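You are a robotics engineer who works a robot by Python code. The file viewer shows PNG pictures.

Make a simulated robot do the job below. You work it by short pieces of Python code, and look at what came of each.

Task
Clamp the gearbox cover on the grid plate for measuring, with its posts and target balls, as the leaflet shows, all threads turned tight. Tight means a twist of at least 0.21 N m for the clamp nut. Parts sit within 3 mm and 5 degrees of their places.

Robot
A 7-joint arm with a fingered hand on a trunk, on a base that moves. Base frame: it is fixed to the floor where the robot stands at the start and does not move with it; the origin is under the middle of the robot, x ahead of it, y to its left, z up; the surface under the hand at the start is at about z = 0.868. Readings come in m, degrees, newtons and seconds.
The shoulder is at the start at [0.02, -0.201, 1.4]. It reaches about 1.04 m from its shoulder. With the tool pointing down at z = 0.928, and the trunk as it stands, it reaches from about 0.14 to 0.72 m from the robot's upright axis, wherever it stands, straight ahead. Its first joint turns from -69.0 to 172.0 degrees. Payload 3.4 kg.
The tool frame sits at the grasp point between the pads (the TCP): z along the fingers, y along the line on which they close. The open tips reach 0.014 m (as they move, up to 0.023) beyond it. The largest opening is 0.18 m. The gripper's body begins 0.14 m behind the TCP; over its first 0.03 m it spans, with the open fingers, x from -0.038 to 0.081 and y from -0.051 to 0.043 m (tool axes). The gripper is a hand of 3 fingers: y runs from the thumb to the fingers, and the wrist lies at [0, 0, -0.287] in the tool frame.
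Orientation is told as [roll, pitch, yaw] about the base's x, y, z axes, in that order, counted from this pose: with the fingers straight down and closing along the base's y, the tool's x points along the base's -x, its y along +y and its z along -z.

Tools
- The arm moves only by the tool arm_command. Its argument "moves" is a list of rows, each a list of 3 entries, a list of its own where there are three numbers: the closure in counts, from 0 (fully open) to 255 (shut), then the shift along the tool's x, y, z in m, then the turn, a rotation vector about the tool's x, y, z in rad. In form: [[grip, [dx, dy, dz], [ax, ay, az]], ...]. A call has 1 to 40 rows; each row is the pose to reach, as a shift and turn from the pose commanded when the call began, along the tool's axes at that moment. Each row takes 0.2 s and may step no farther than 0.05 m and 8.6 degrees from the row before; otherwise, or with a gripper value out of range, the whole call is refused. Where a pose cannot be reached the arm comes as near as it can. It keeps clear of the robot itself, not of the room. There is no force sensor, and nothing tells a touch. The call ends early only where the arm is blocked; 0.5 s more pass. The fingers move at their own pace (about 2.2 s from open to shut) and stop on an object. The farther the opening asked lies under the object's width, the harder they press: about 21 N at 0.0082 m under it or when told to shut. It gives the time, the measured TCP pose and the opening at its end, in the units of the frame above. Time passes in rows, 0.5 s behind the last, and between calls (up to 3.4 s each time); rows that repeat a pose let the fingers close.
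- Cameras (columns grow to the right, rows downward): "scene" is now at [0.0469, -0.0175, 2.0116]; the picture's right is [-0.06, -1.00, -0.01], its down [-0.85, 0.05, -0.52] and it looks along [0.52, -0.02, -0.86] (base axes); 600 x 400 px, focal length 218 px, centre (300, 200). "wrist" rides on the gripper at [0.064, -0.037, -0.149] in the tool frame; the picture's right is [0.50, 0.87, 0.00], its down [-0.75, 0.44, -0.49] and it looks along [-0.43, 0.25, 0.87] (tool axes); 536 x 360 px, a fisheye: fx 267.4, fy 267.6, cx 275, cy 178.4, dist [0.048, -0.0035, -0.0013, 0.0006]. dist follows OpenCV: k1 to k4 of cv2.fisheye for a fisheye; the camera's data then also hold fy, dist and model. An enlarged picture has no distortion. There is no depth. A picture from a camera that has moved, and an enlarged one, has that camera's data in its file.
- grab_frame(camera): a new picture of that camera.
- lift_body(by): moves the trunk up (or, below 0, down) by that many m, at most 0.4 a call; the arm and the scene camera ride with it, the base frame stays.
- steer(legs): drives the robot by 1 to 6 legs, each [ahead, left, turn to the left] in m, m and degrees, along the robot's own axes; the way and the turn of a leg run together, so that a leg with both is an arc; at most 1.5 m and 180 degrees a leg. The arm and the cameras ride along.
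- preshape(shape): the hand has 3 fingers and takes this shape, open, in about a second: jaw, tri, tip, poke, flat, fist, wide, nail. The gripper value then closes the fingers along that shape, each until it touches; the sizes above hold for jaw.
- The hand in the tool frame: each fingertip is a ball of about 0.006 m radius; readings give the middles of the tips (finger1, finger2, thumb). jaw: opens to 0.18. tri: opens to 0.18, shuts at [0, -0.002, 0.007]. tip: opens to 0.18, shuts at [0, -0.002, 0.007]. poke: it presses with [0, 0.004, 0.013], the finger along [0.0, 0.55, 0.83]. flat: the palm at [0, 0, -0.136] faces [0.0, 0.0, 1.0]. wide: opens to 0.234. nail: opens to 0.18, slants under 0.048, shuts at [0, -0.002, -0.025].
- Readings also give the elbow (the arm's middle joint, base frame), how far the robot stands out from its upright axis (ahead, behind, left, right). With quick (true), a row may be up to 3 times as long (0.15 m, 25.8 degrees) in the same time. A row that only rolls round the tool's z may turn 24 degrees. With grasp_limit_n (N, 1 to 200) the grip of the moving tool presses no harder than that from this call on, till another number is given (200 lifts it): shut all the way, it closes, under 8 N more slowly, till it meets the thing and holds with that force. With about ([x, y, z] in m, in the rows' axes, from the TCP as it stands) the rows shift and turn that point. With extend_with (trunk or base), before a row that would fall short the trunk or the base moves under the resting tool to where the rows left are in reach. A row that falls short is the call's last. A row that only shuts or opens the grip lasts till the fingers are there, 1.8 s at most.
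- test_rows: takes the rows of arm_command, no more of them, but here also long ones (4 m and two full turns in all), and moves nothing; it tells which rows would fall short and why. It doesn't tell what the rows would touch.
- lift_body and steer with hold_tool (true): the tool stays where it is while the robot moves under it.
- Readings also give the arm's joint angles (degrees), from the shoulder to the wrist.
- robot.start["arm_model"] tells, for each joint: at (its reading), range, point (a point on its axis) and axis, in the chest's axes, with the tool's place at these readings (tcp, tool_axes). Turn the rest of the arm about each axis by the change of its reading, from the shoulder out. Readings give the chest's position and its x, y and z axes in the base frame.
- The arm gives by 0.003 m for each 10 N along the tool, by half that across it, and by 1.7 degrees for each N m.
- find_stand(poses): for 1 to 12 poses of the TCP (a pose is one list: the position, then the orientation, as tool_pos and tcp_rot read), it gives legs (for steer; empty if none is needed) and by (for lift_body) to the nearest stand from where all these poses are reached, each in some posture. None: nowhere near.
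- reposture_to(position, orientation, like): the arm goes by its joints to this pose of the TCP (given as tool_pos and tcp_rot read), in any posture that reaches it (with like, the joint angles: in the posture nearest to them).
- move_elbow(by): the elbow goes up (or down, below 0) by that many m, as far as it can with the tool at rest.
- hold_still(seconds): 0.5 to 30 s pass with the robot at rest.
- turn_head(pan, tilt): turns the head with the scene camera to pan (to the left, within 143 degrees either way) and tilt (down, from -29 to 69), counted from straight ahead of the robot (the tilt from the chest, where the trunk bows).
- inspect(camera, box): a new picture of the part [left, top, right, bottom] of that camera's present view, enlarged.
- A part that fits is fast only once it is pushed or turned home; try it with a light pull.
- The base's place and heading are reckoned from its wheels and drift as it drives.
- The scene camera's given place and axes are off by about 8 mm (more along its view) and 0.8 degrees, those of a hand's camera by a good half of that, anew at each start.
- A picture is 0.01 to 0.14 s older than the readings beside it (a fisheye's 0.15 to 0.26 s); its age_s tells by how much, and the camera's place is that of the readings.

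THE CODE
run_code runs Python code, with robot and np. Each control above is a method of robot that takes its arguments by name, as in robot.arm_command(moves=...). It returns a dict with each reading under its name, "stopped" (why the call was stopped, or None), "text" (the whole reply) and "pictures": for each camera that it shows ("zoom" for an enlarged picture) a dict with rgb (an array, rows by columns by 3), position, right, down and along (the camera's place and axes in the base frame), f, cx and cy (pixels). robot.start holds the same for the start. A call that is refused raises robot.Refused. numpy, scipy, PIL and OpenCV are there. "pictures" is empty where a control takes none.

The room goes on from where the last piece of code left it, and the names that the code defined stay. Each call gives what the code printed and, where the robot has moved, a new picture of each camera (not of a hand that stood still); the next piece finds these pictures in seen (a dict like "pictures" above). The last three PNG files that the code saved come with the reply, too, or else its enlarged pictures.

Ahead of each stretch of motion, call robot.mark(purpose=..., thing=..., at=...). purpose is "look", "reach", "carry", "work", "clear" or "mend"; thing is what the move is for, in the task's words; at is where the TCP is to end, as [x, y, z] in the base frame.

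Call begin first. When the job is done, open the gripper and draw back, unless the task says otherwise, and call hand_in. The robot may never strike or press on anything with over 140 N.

Request:
begin()

```text
The code runs in /workdir/runs/start0.
time: 0.0
tool_pos: [0.3848, -0.5544, 1.2112]
tcp_rot: [0.0, 0.1, 0.1]
grip_width: 0.18
shape: jaw
fingertips: [[0.0822, 0.0479, 0.0066], [-0.0826, 0.0476, 0.0072], [-0.0001, -0.0962, 0.0074]]
joint angles: [17.7, 101.5, -13.9, 92.6, -79.2, 93.5, 89.8]
elbow: [0.0287, -0.581, 1.474]
trunk travel left (down, up): [-0.506, 0.037]
robot x, y, heading: [0.0011, 0.0016, -0.1]
stands out: [0.478, 0.257, 0.238, 0.681]
chest position: [0.0031, -0.0097, 1.3991]
chest axes: [[1.0, 0.0, -0.0023], [0.0, 1.0, 0.0066], [0.0023, -0.0066, 1.0]]
head pan, tilt: [-3.4, 58.7]
at 0 s; pictures: scene, wrist
```

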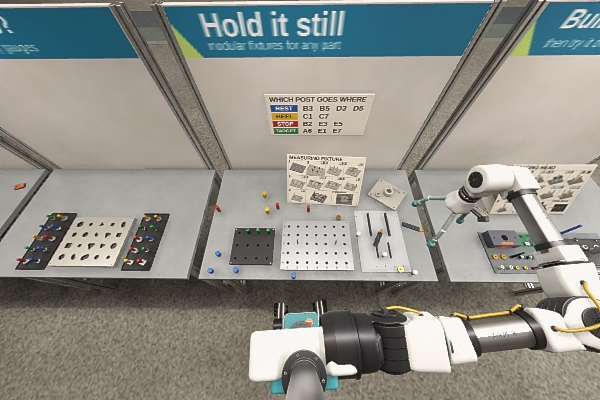

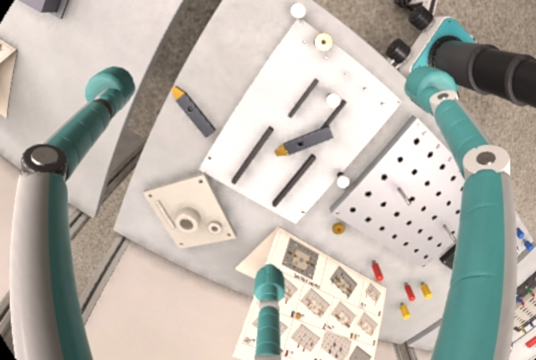

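```python
import cv2, json
from PIL import Image
print({k:(v if k!='pictures' else list(v)) for k,v in robot.start.items() if k!='text'})
def zoom(cam,box,name):
    r=robot.inspect(camera=cam,box=box)
    p=r['pictures']['zoom']
    Image.fromarray(p['rgb']).save(name)
    print(name,p['rgb'].shape,{k:v for k,v in p.items() if k!='rgb'})
    return p
z1=zoom('scene',[280,150,375,213],'a.png')
z2=zoom('scene',[255,85,385,145],'b.png')
z3=zoom('scene',[195,160,445,290],'c.png')
```

```text
{'stopped': None, 'time': 0.0, 'tool_pos': [0.3848, -0.5544, 1.2112], 'tcp_rot': [0.0, 0.1, 0.1], 'grip_width': 0.18, 'shape': 'jaw', 'fingertips': [[0.0822, 0.0479, 0.0066], [-0.0826, 0.0476, 0.0072], [-0.0001, -0.0962, 0.0074]], 'joint angles': [17.7, 101.5, -13.9, 92.6, -79.2, 93.5, 89.8], 'elbow': [0.0287, -0.581, 1.474], 'trunk travel left (down, up)': [-0.506, 0.037], 'robot x, y, heading': [0.0011, 0.0016, -0.1], 'stands out': [0.478, 0.257, 0.238, 0.681], 'chest position': [0.0031, -0.0097, 1.3991], 'chest axes': [[1.0, 0.0, -0.0023], [0.0, 1.0, 0.0066], [0.0023, -0.0066, 1.0]], 'head pan, tilt': [-3.4, 58.7], 'pictures': ['scene', 'wrist'], 'arm_model': {'at': [17.68, 101.49, -13.88, 92.63, -79.2, 93.48, 89.78], 'range': [[-66.0, 170.0], [-23.0, 147.0], [-147.0, 147.0], [2.0, 144.0], [-164.0, 164.0], [-115.0, 115.0], [-172.0, 172.0]], 'point': [[0.0181, -0.1168, 0.0014], [0.0181, -0.1917, 0.0019], [0.0111, -0.3047, 0.0245], [0.0267, -0.5698, 0.0797], [0.1397, -0.6016, 0.0933], [0.3809, -0.5358, 0.1078], [0.3811, -0.5365, 0.0528]], 'axis': [[0.0, -1.0, 0.0066], [-0.9524, -0.002, -0.305], [-0.0608, -0.9787, 0.1962], [-0.0617, 0.1999, 0.9779], [0.998, -0.0023, 0.0634], [0.0031, 0.9999, -0.0126], [0.0027, -0.0126, -0.9999]], 'slides': [False, False, False, False, False, False, False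], 'tcp': [0.3817, -0.5394, -0.1794], 'tool_axes': [[-1.0, -0.0008, -0.0027], [-0.0007, 0.9999, -0.0126], [0.0027, -0.0126, -0.9999]]}}
a.png (400, 600, 3) {'position': array([ 0.0469, -0.0175,  2.0116]), 'right': array([-0.0585, -0.9983, -0.0065]), 'down': array([-0.8536,  0.0534, -0.5182]), 'along': array([ 0.5176, -0.0247, -0.8553]), 'f': 1378.8, 'cx': 126.3, 'cy': 316.8, 'age_s': 0.122}
b.png (400, 600, 3) {'position': array([ 0.0469, -0.0175,  2.0116]), 'right': array([-0.0585, -0.9983, -0.0065]), 'down': array([-0.8536,  0.0534, -0.5182]), 'along': array([ 0.5176, -0.0247, -0.8553]), 'f': 1007.6, 'cx': 207.7, 'cy': 592.3, 'age_s': 0.122}
c.png (400, 600, 3) {'position': array([ 0.0469, -0.0175,  2.0116]), 'right': array([-0.0585, -0.9983, -0.0065]), 'down': array([-0.8536,  0.0534, -0.5182]), 'along': array([ 0.5176, -0.0247, -0.8553]), 'f': 523.9, 'cx': 252.0, 'cy': 140.0, 'age_s': 0.122}
at 0 s; pictures: a.png, b.png, c.png
```

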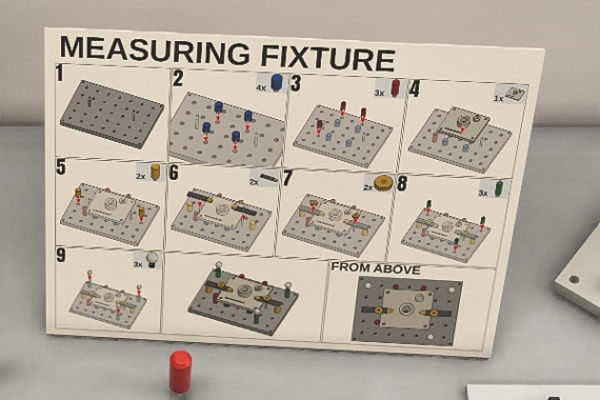

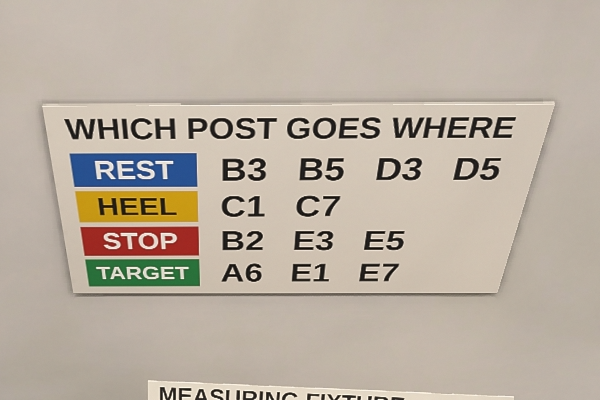

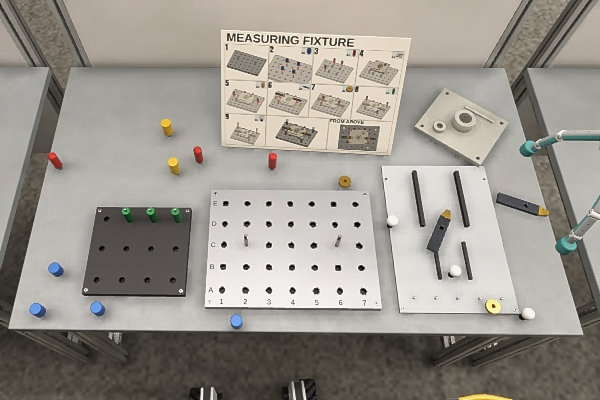

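```python
def zoom(cam,box,name,scale=1):
    r=robot.inspect(camera=cam,box=box)
    p=r['pictures']['zoom']
    im=Image.fromarray(p['rgb'])
    if scale!=1: im=im.resize((int(im.width*scale),int(im.height*scale)),Image.LANCZOS)
    im.save(name)
    return p
z1=zoom('scene',[286,158,328,186],'a.png',2)
z2=zoom('scene',[324,160,366,188],'b.png',2)
z3=zoom('scene',[305,180,365,210],'c.png',2)
print(z1['f'],z2['f'],z3['f'])
```

```text
3118.6 3118.6 2183.0
at 0 s; pictures: a.png, b.png, c.png
```

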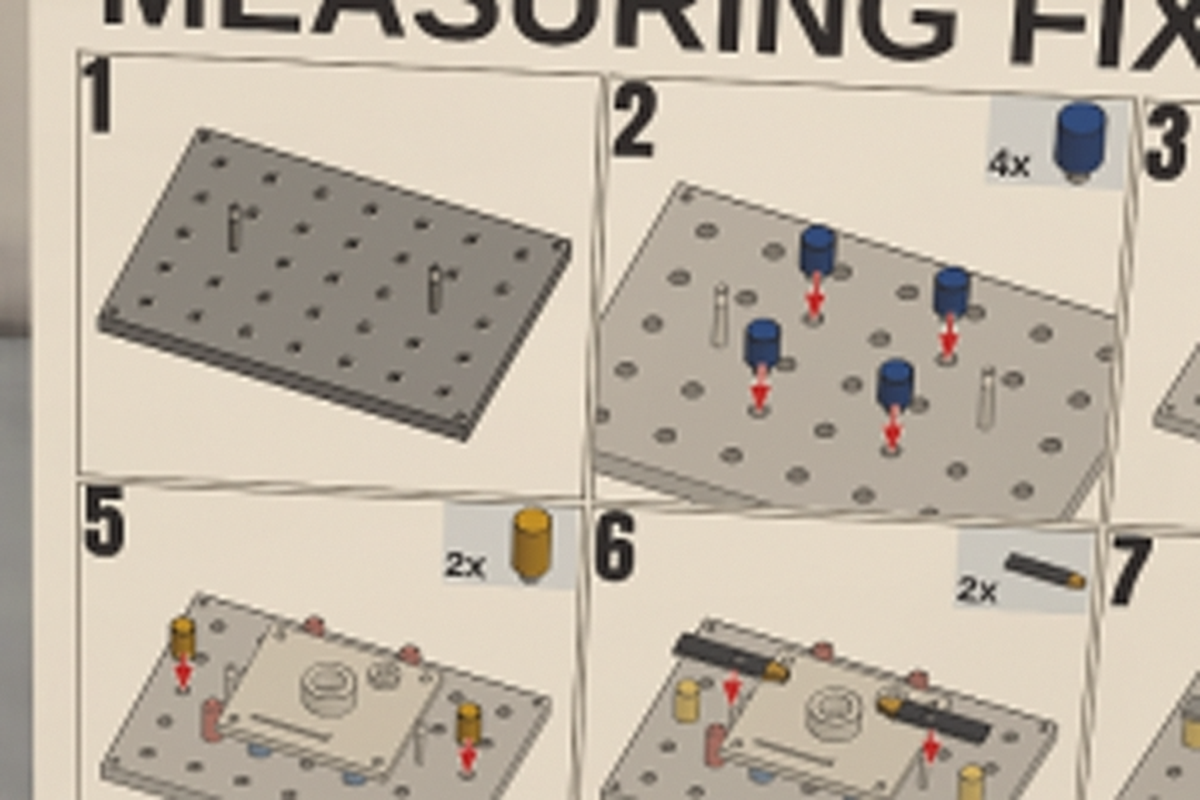

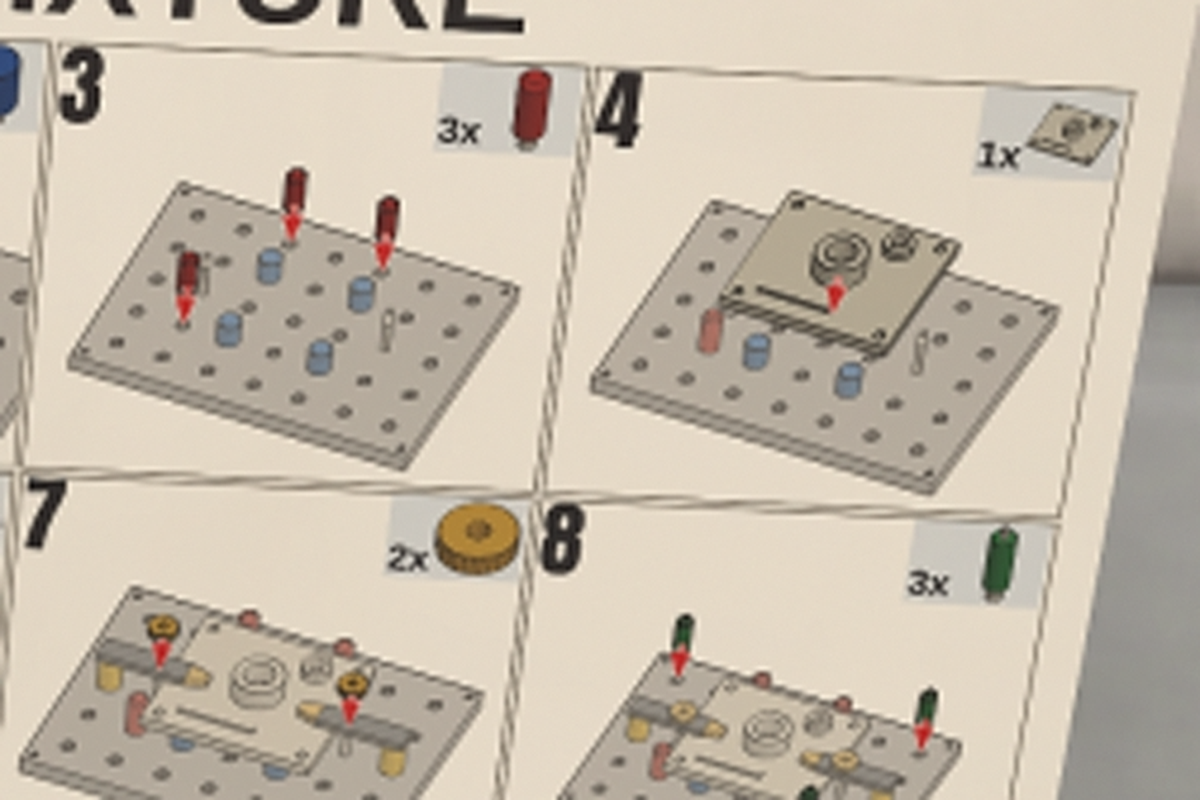

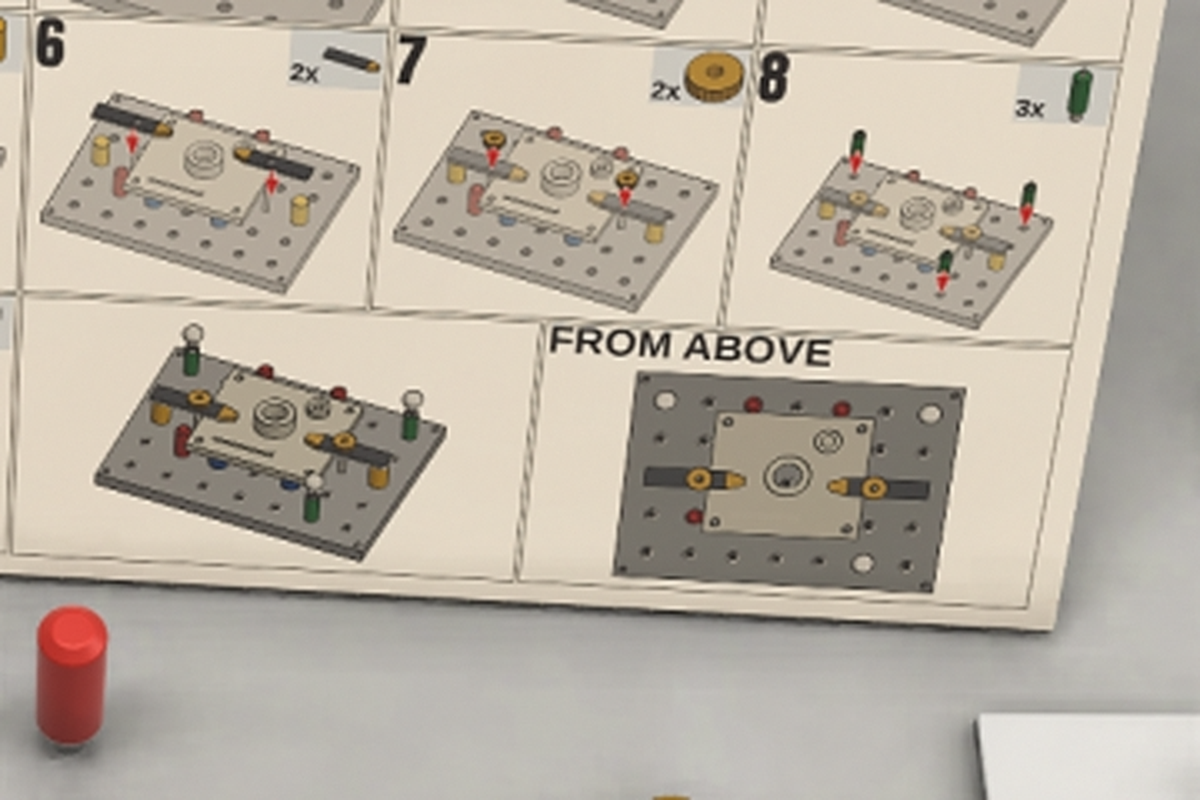

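```python
z1=zoom('scene',[198,185,298,252],'a.png',2)
z2=zoom('scene',[198,222,298,289],'b.png',2)
z3=zoom('scene',[270,212,370,279],'c.png',2)
```

```text
at 0 s; pictures: a.png, b.png, c.png
```

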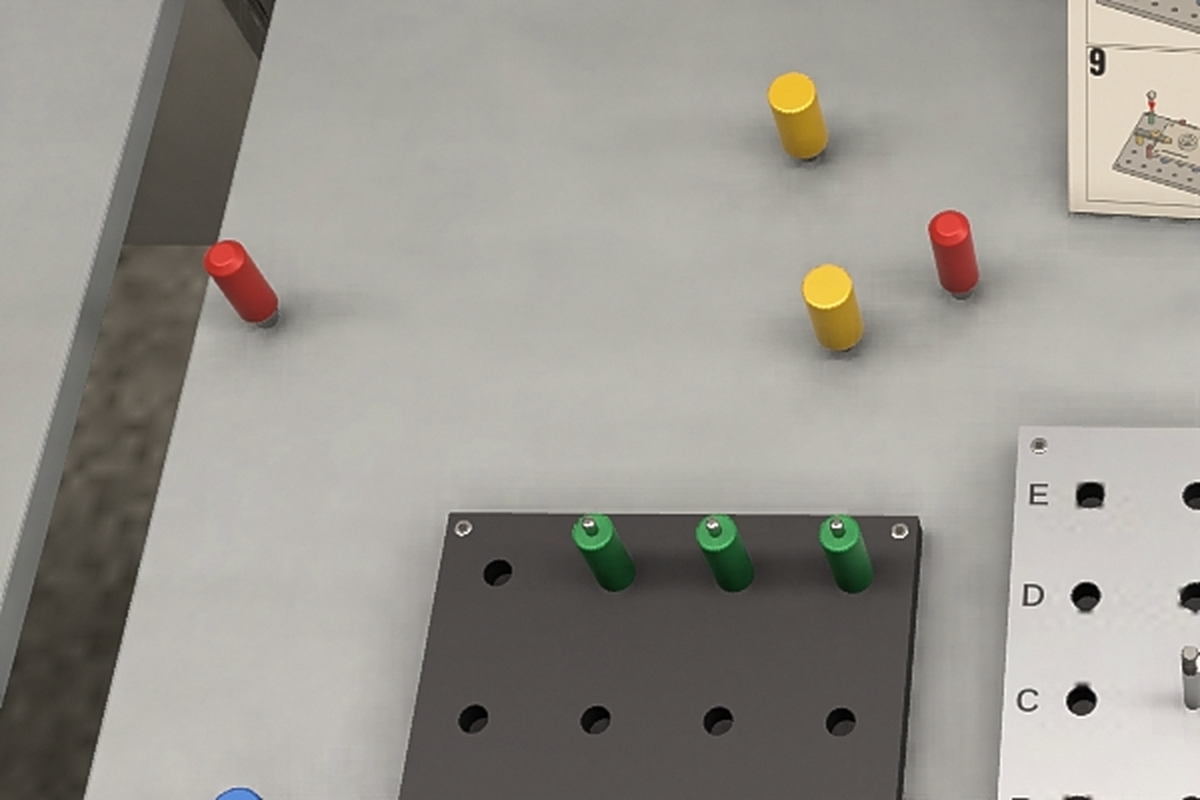

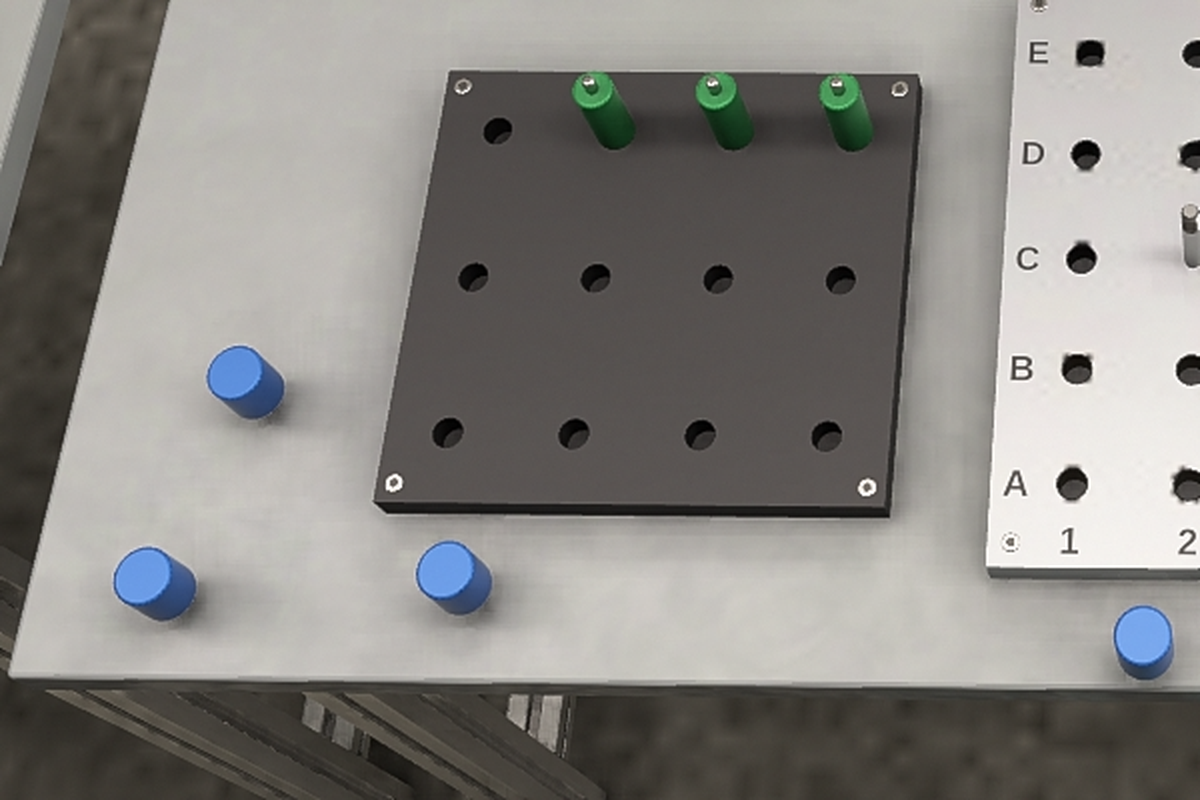

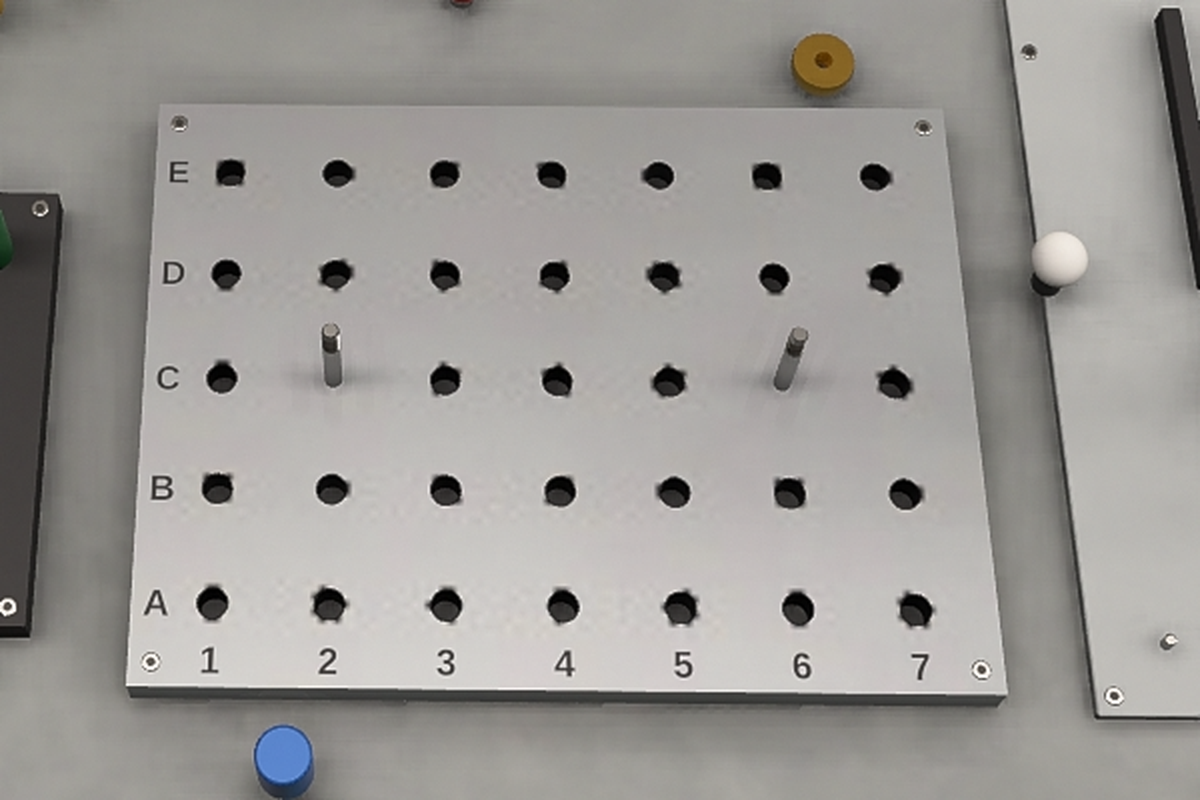

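```python
z4=zoom('scene',[335,172,435,239],'a.png',2)
z5=zoom('scene',[335,218,435,285],'b.png',2)
z6=zoom('scene',[282,178,342,218],'c.png',2)
```

```text
at 0 s; pictures: a.png, b.png, c.png
```

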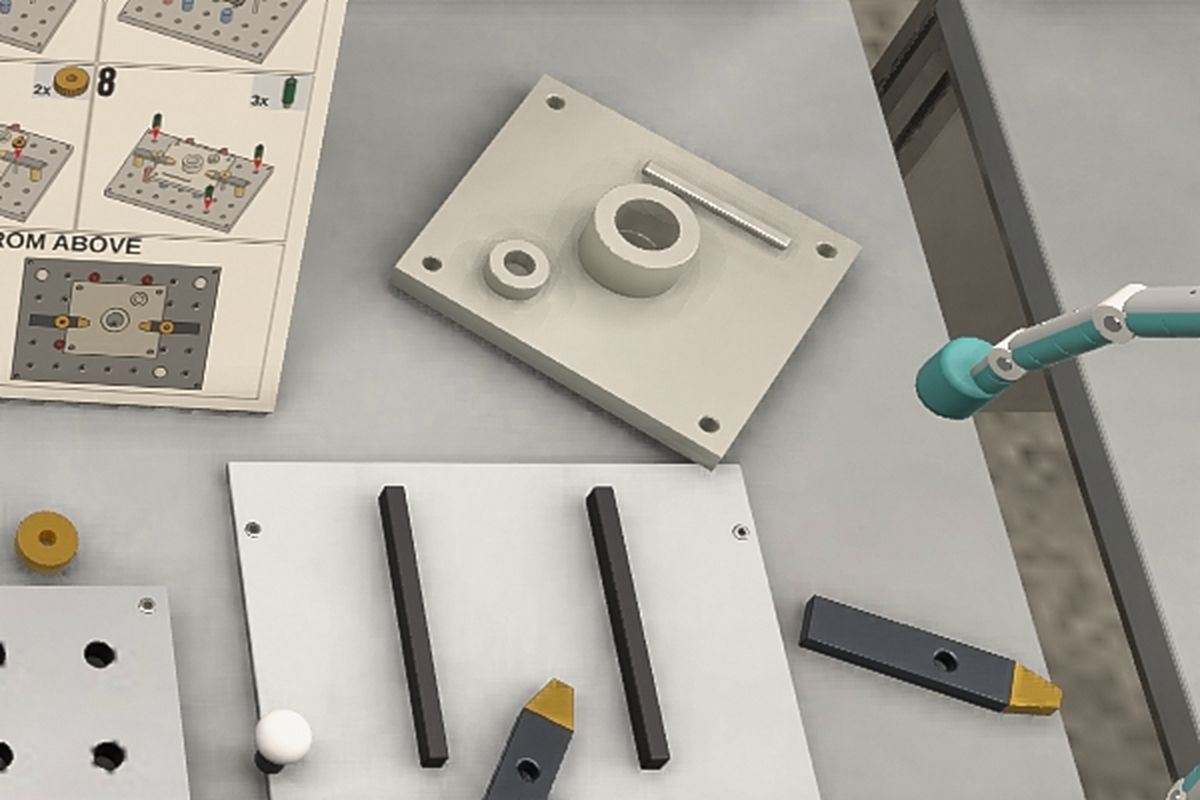

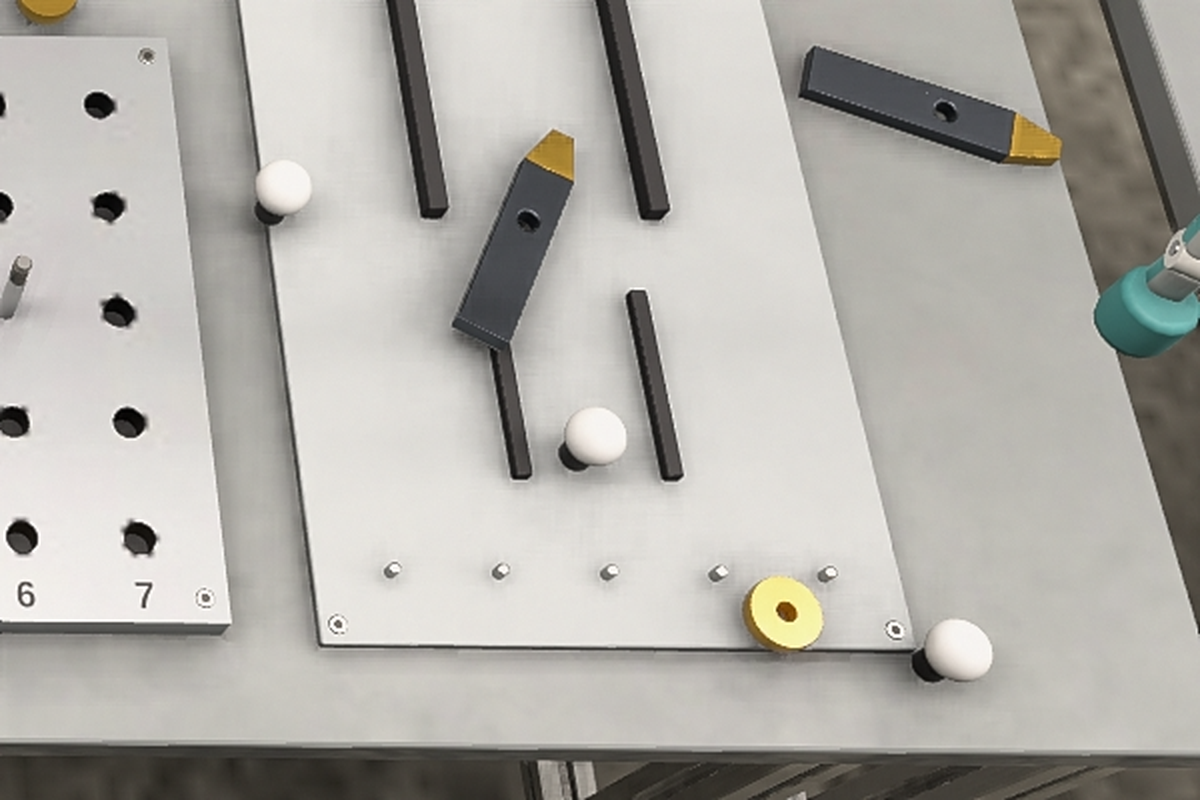

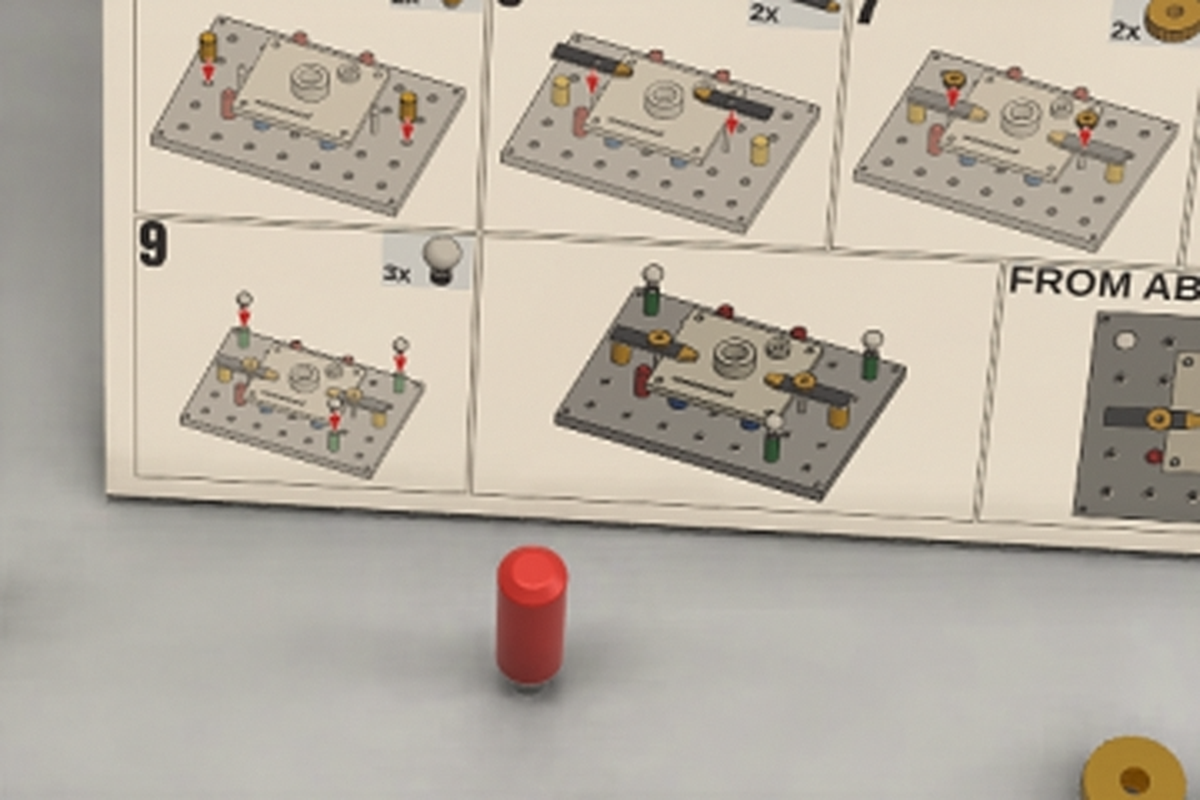

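```python
z4=zoom('scene',[400,160,520,260],'a.png',2)
z5=zoom('wrist',[60,40,180,140],'b.png',1.5)
z6=zoom('wrist',[215,245,325,345],'c.png',1.5)
print({k:v for k,v in z5.items() if k!='rgb'})
w0=robot.start['pictures']['wrist']; print({k:v for k,v in w0.items() if k!='rgb'})
s0=robot.start['pictures']['scene']; print({k:v for k,v in s0.items() if k!='rgb'})
print(robot.start['text'])
print([m for m in dir(robot) if not m.startswith('_')])
```

```text
{'position': array([ 0.3215, -0.5937,  1.3605]), 'right': array([-5.015e-01,  8.652e-01, -5.000e-04]), 'down': array([0.7534, 0.437 , 0.4912]), 'along': array([ 0.4253,  0.2459, -0.871 ]), 'f': 728.1, 'cx': 806.0, 'cy': 581.6, 'age_s': 0.182}
{'position': array([ 0.3215, -0.5937,  1.3605]), 'right': array([-5.015e-01,  8.652e-01, -5.000e-04]), 'down': array([0.7534, 0.437 , 0.4912]), 'along': array([ 0.4253,  0.2459, -0.871 ]), 'f': 267.4, 'cx': 275.0, 'cy': 178.4, 'fy': 267.6, 'dist': array([ 0.048 , -0.0035, -0.0013,  0.0006]), 'model': 'fisheye', 'age_s': 0.182}
{'position': array([ 0.0469, -0.0175,  2.0116]), 'right': array([-0.0585, -0.9983, -0.0065]), 'down': array([-0.8536,  0.0534, -0.5182]), 'along': array([ 0.5176, -0.0247, -0.8553]), 'f': 218.3, 'cx': 300.0, 'cy': 200.0, 'age_s': 0.122}
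time: 0.0
tool_pos: [0.3848, -0.5544, 1.2112]
tcp_rot: [0.0, 0.1, 0.1]
grip_width: 0.18
shape: jaw
fingertips: [[0.0822, 0.0479, 0.0066], [-0.0826, 0.0476, 0.0072], [-0.0001, -0.0962, 0.0074]]
joint angles: [17.7, 101.5, -13.9, 92.6, -79.2, 93.5, 89.8]
elbow: [0.0287, -0.581, 1.474]
trunk travel left (down, up): [-0.506, 0.037]
robot x, y, heading: [0.0011, 0.0016, -0.1]
stands out: [0.478, 0.257, 0.238, 0.681]
chest position: [0.0031, -0.0097, 1.3991]
chest axes: [[1.0, 0.0, -0.0023], [0.0, 1.0, 0.0066], [0.0023, -0.0066, 1.0]]
head pan, tilt: [-3.4, 58.7]
['Refused', 'start']
at 0 s; pictures: a.png, b.png, c.png
```

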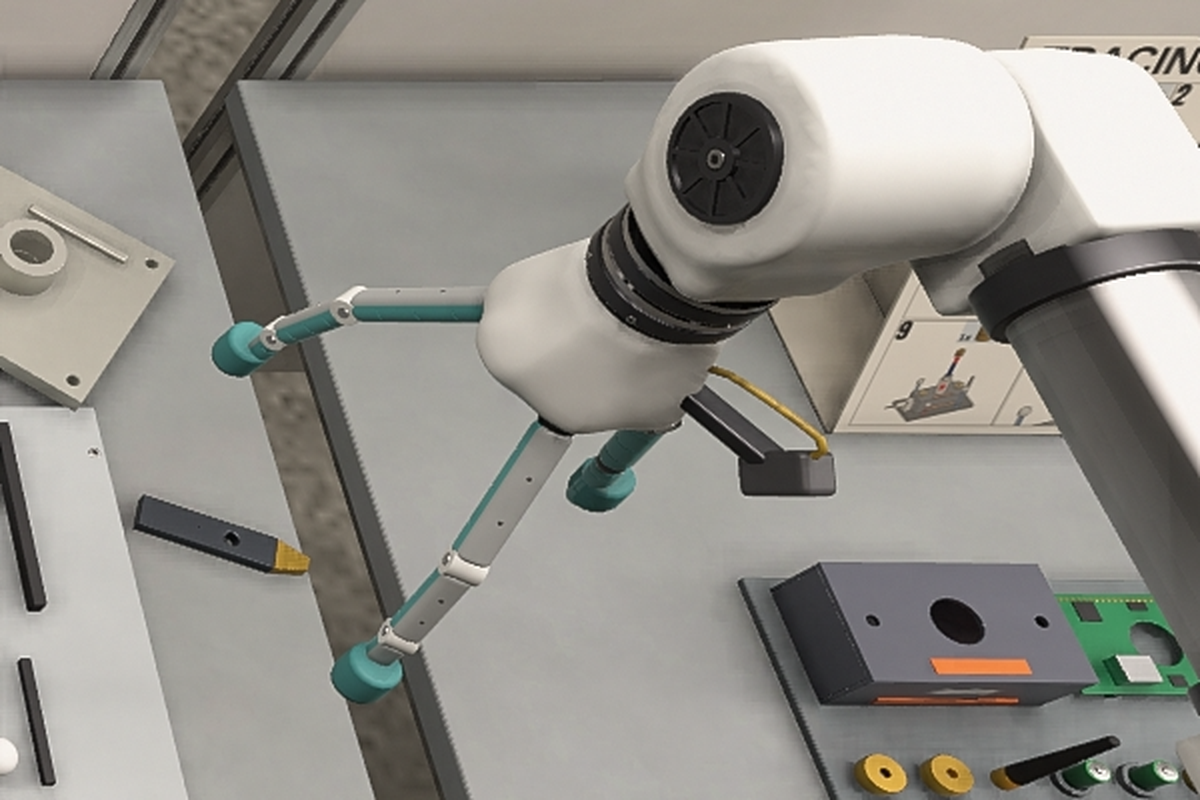

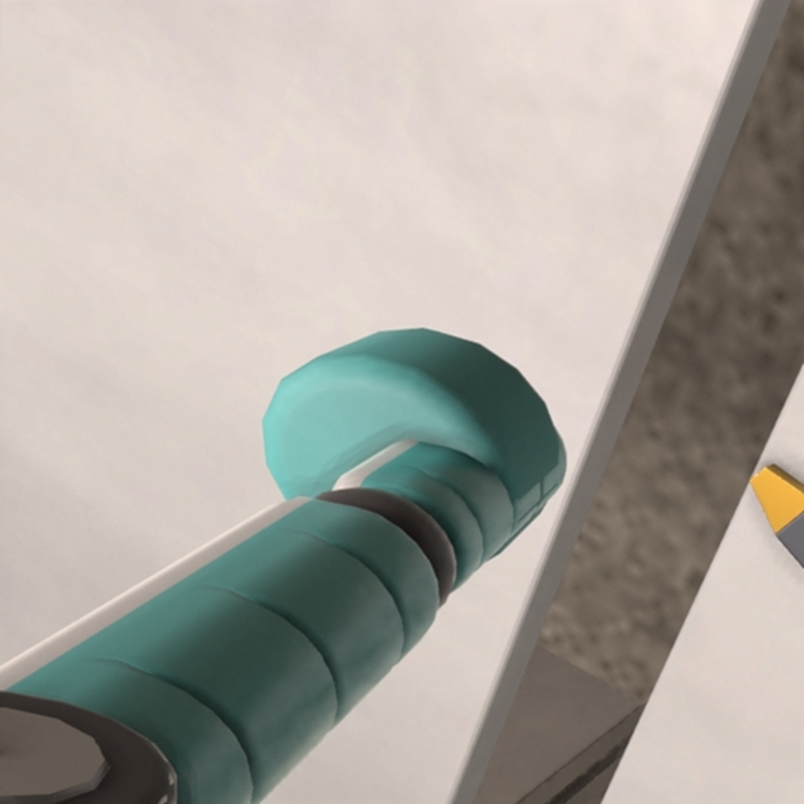

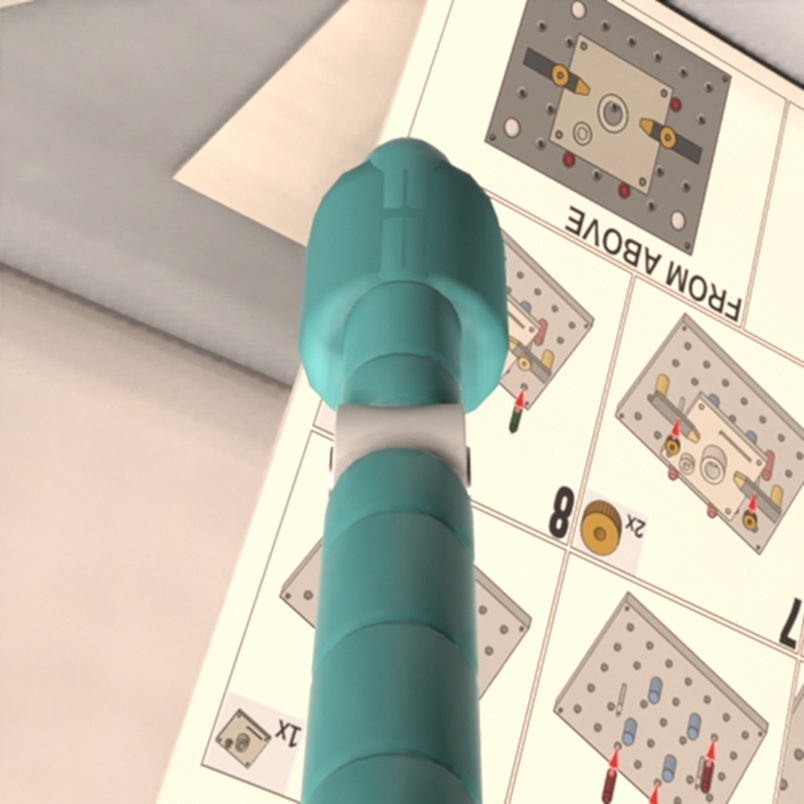

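```python
def zoomr(cam,box,name,scale=1,rot=0):
    r=robot.inspect(camera=cam,box=box)
    p=r['pictures']['zoom']
    im=Image.fromarray(p['rgb'])
    if scale!=1: im=im.resize((int(im.width*scale),int(im.height*scale)),Image.LANCZOS)
    if rot: im=im.rotate(rot,Image.BICUBIC,expand=True)
    im.save(name)
    return p
za=zoomr('wrist',[275,230,330,285],'a.png',2)
zb=zoomr('wrist',[315,252,370,307],'b.png',2,200)
zc=zoomr('wrist',[345,270,400,325],'c.png',2,200)
print(za['f'],za['rgb'].shape)
```

```text
1999.5 (536, 536, 3)
at 0 s; pictures: a.png, b.png, c.png
```

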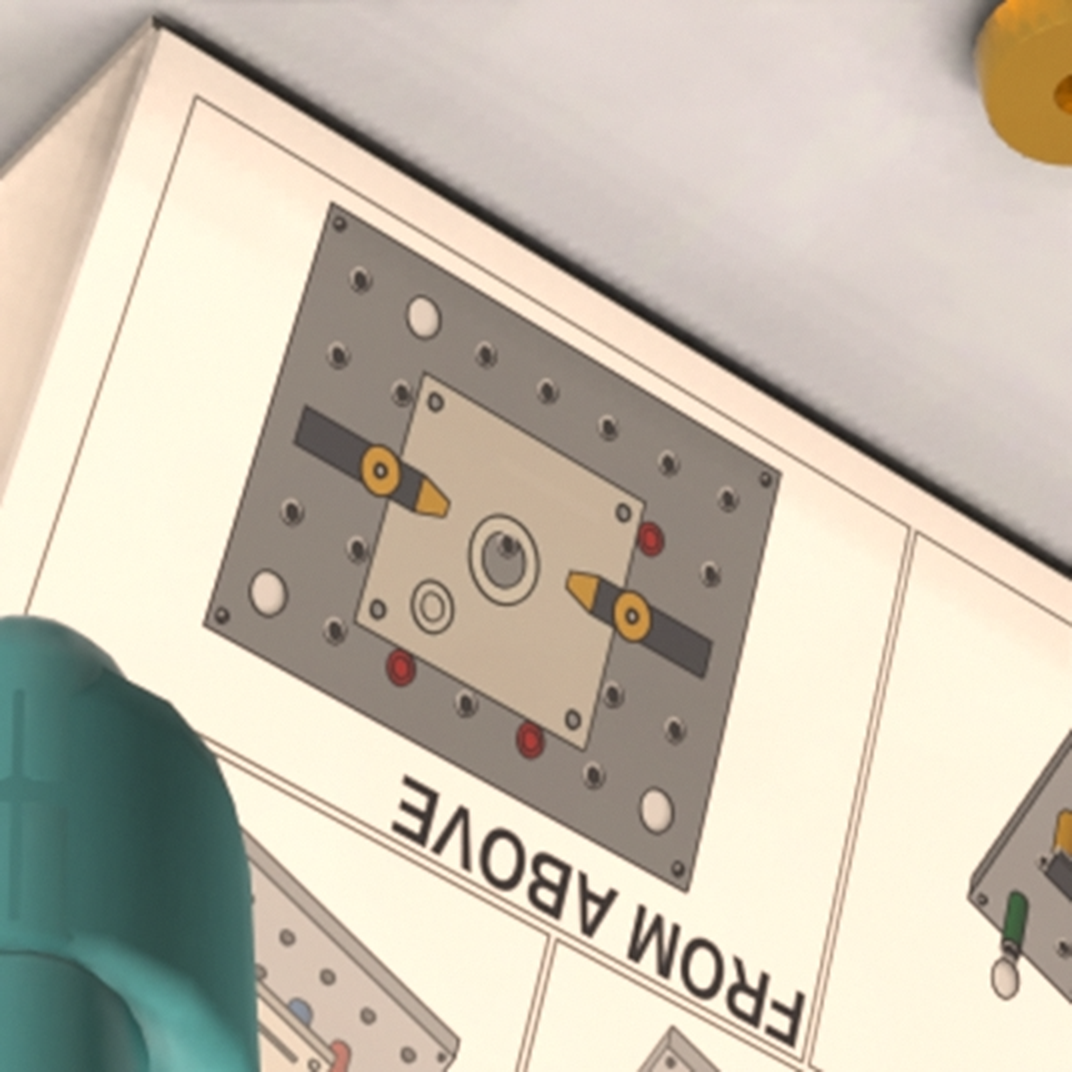

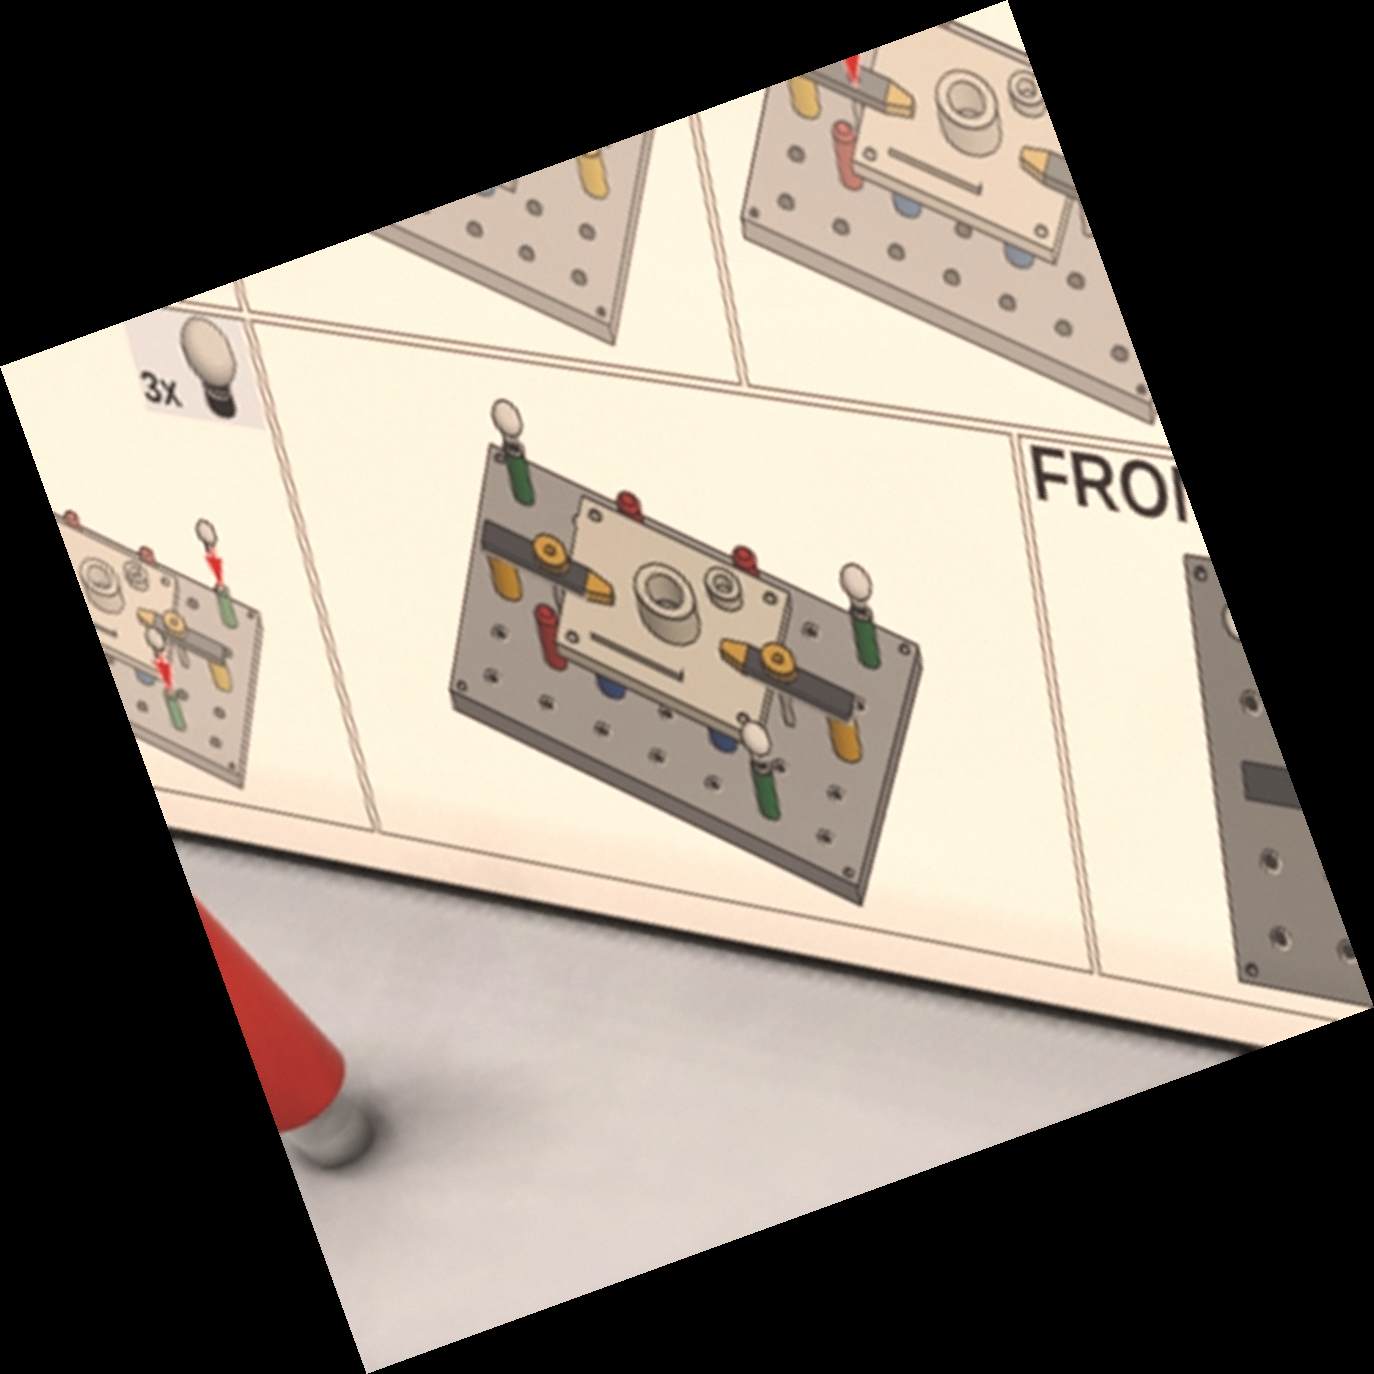

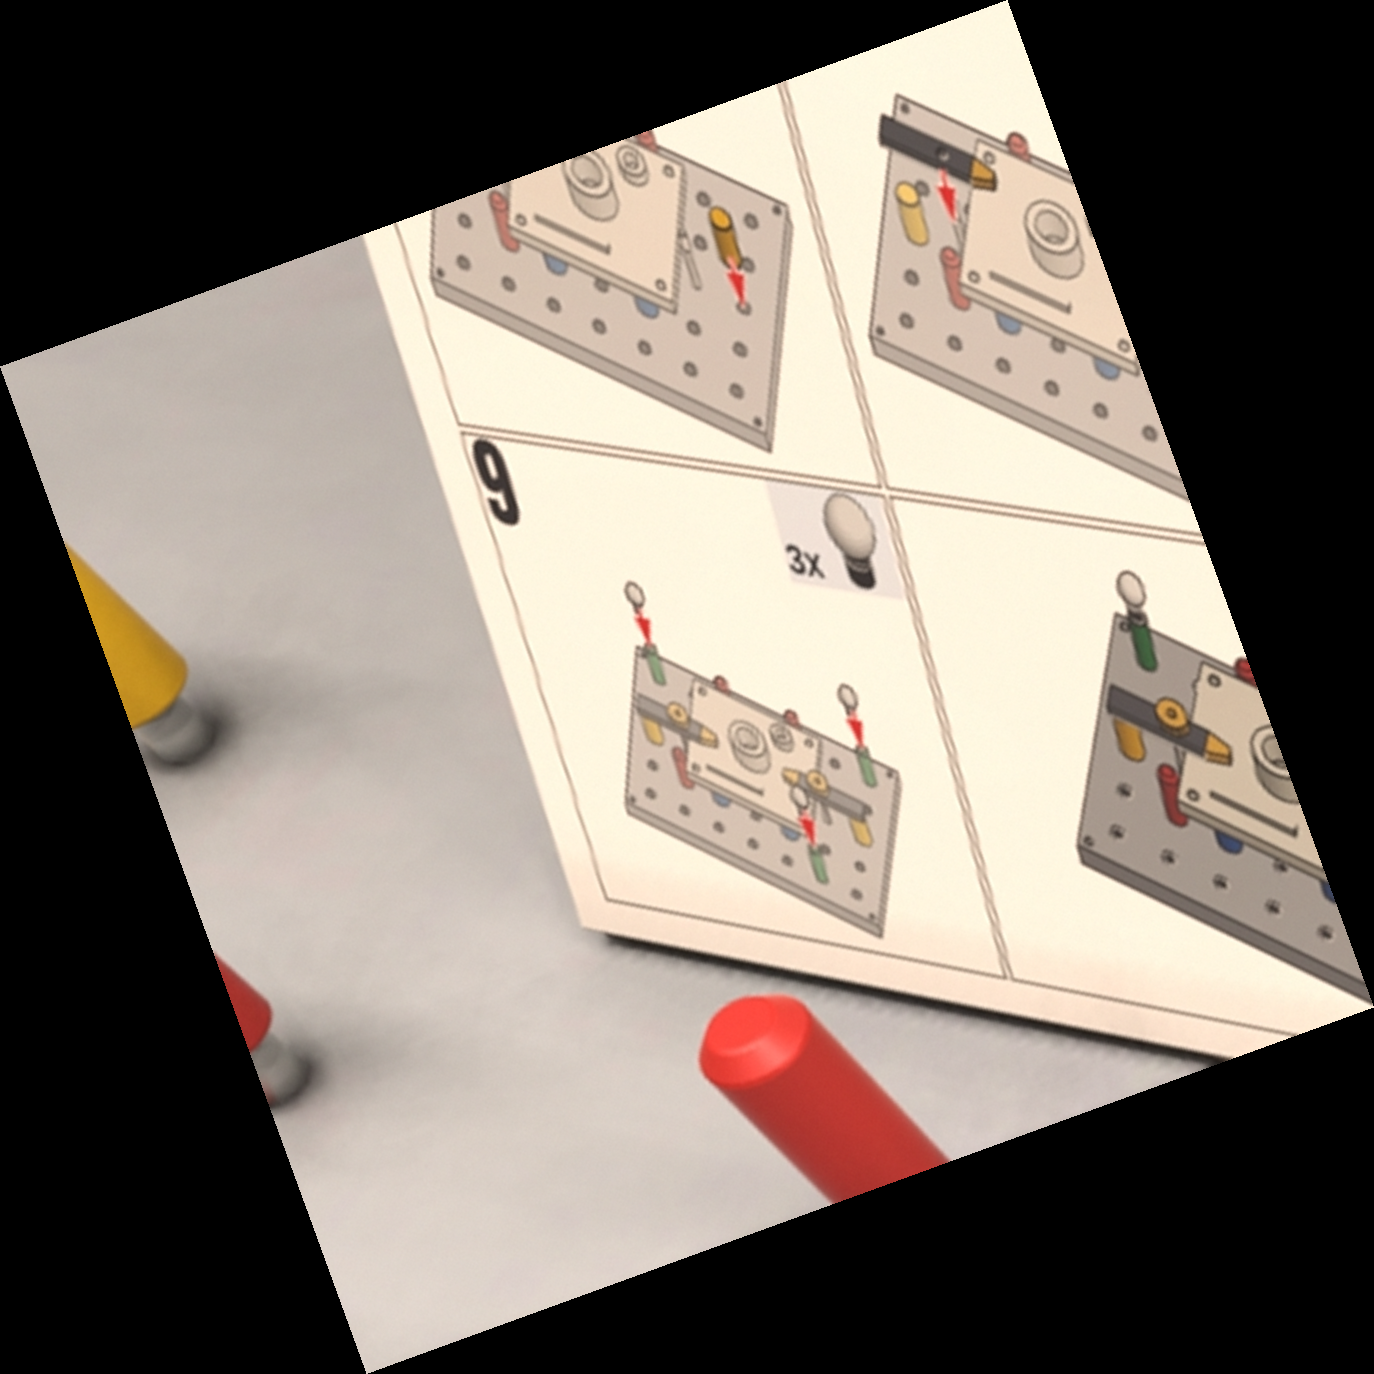

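```python
za=zoomr('wrist',[380,170,430,220],'a.png',1.6)
zb=zoomr('wrist',[315,165,390,240],'b.png',1.6)
zc=zoomr('wrist',[270,85,360,175],'c.png',1.6)
```

```text
at 0 s; pictures: a.png, b.png, c.png
```

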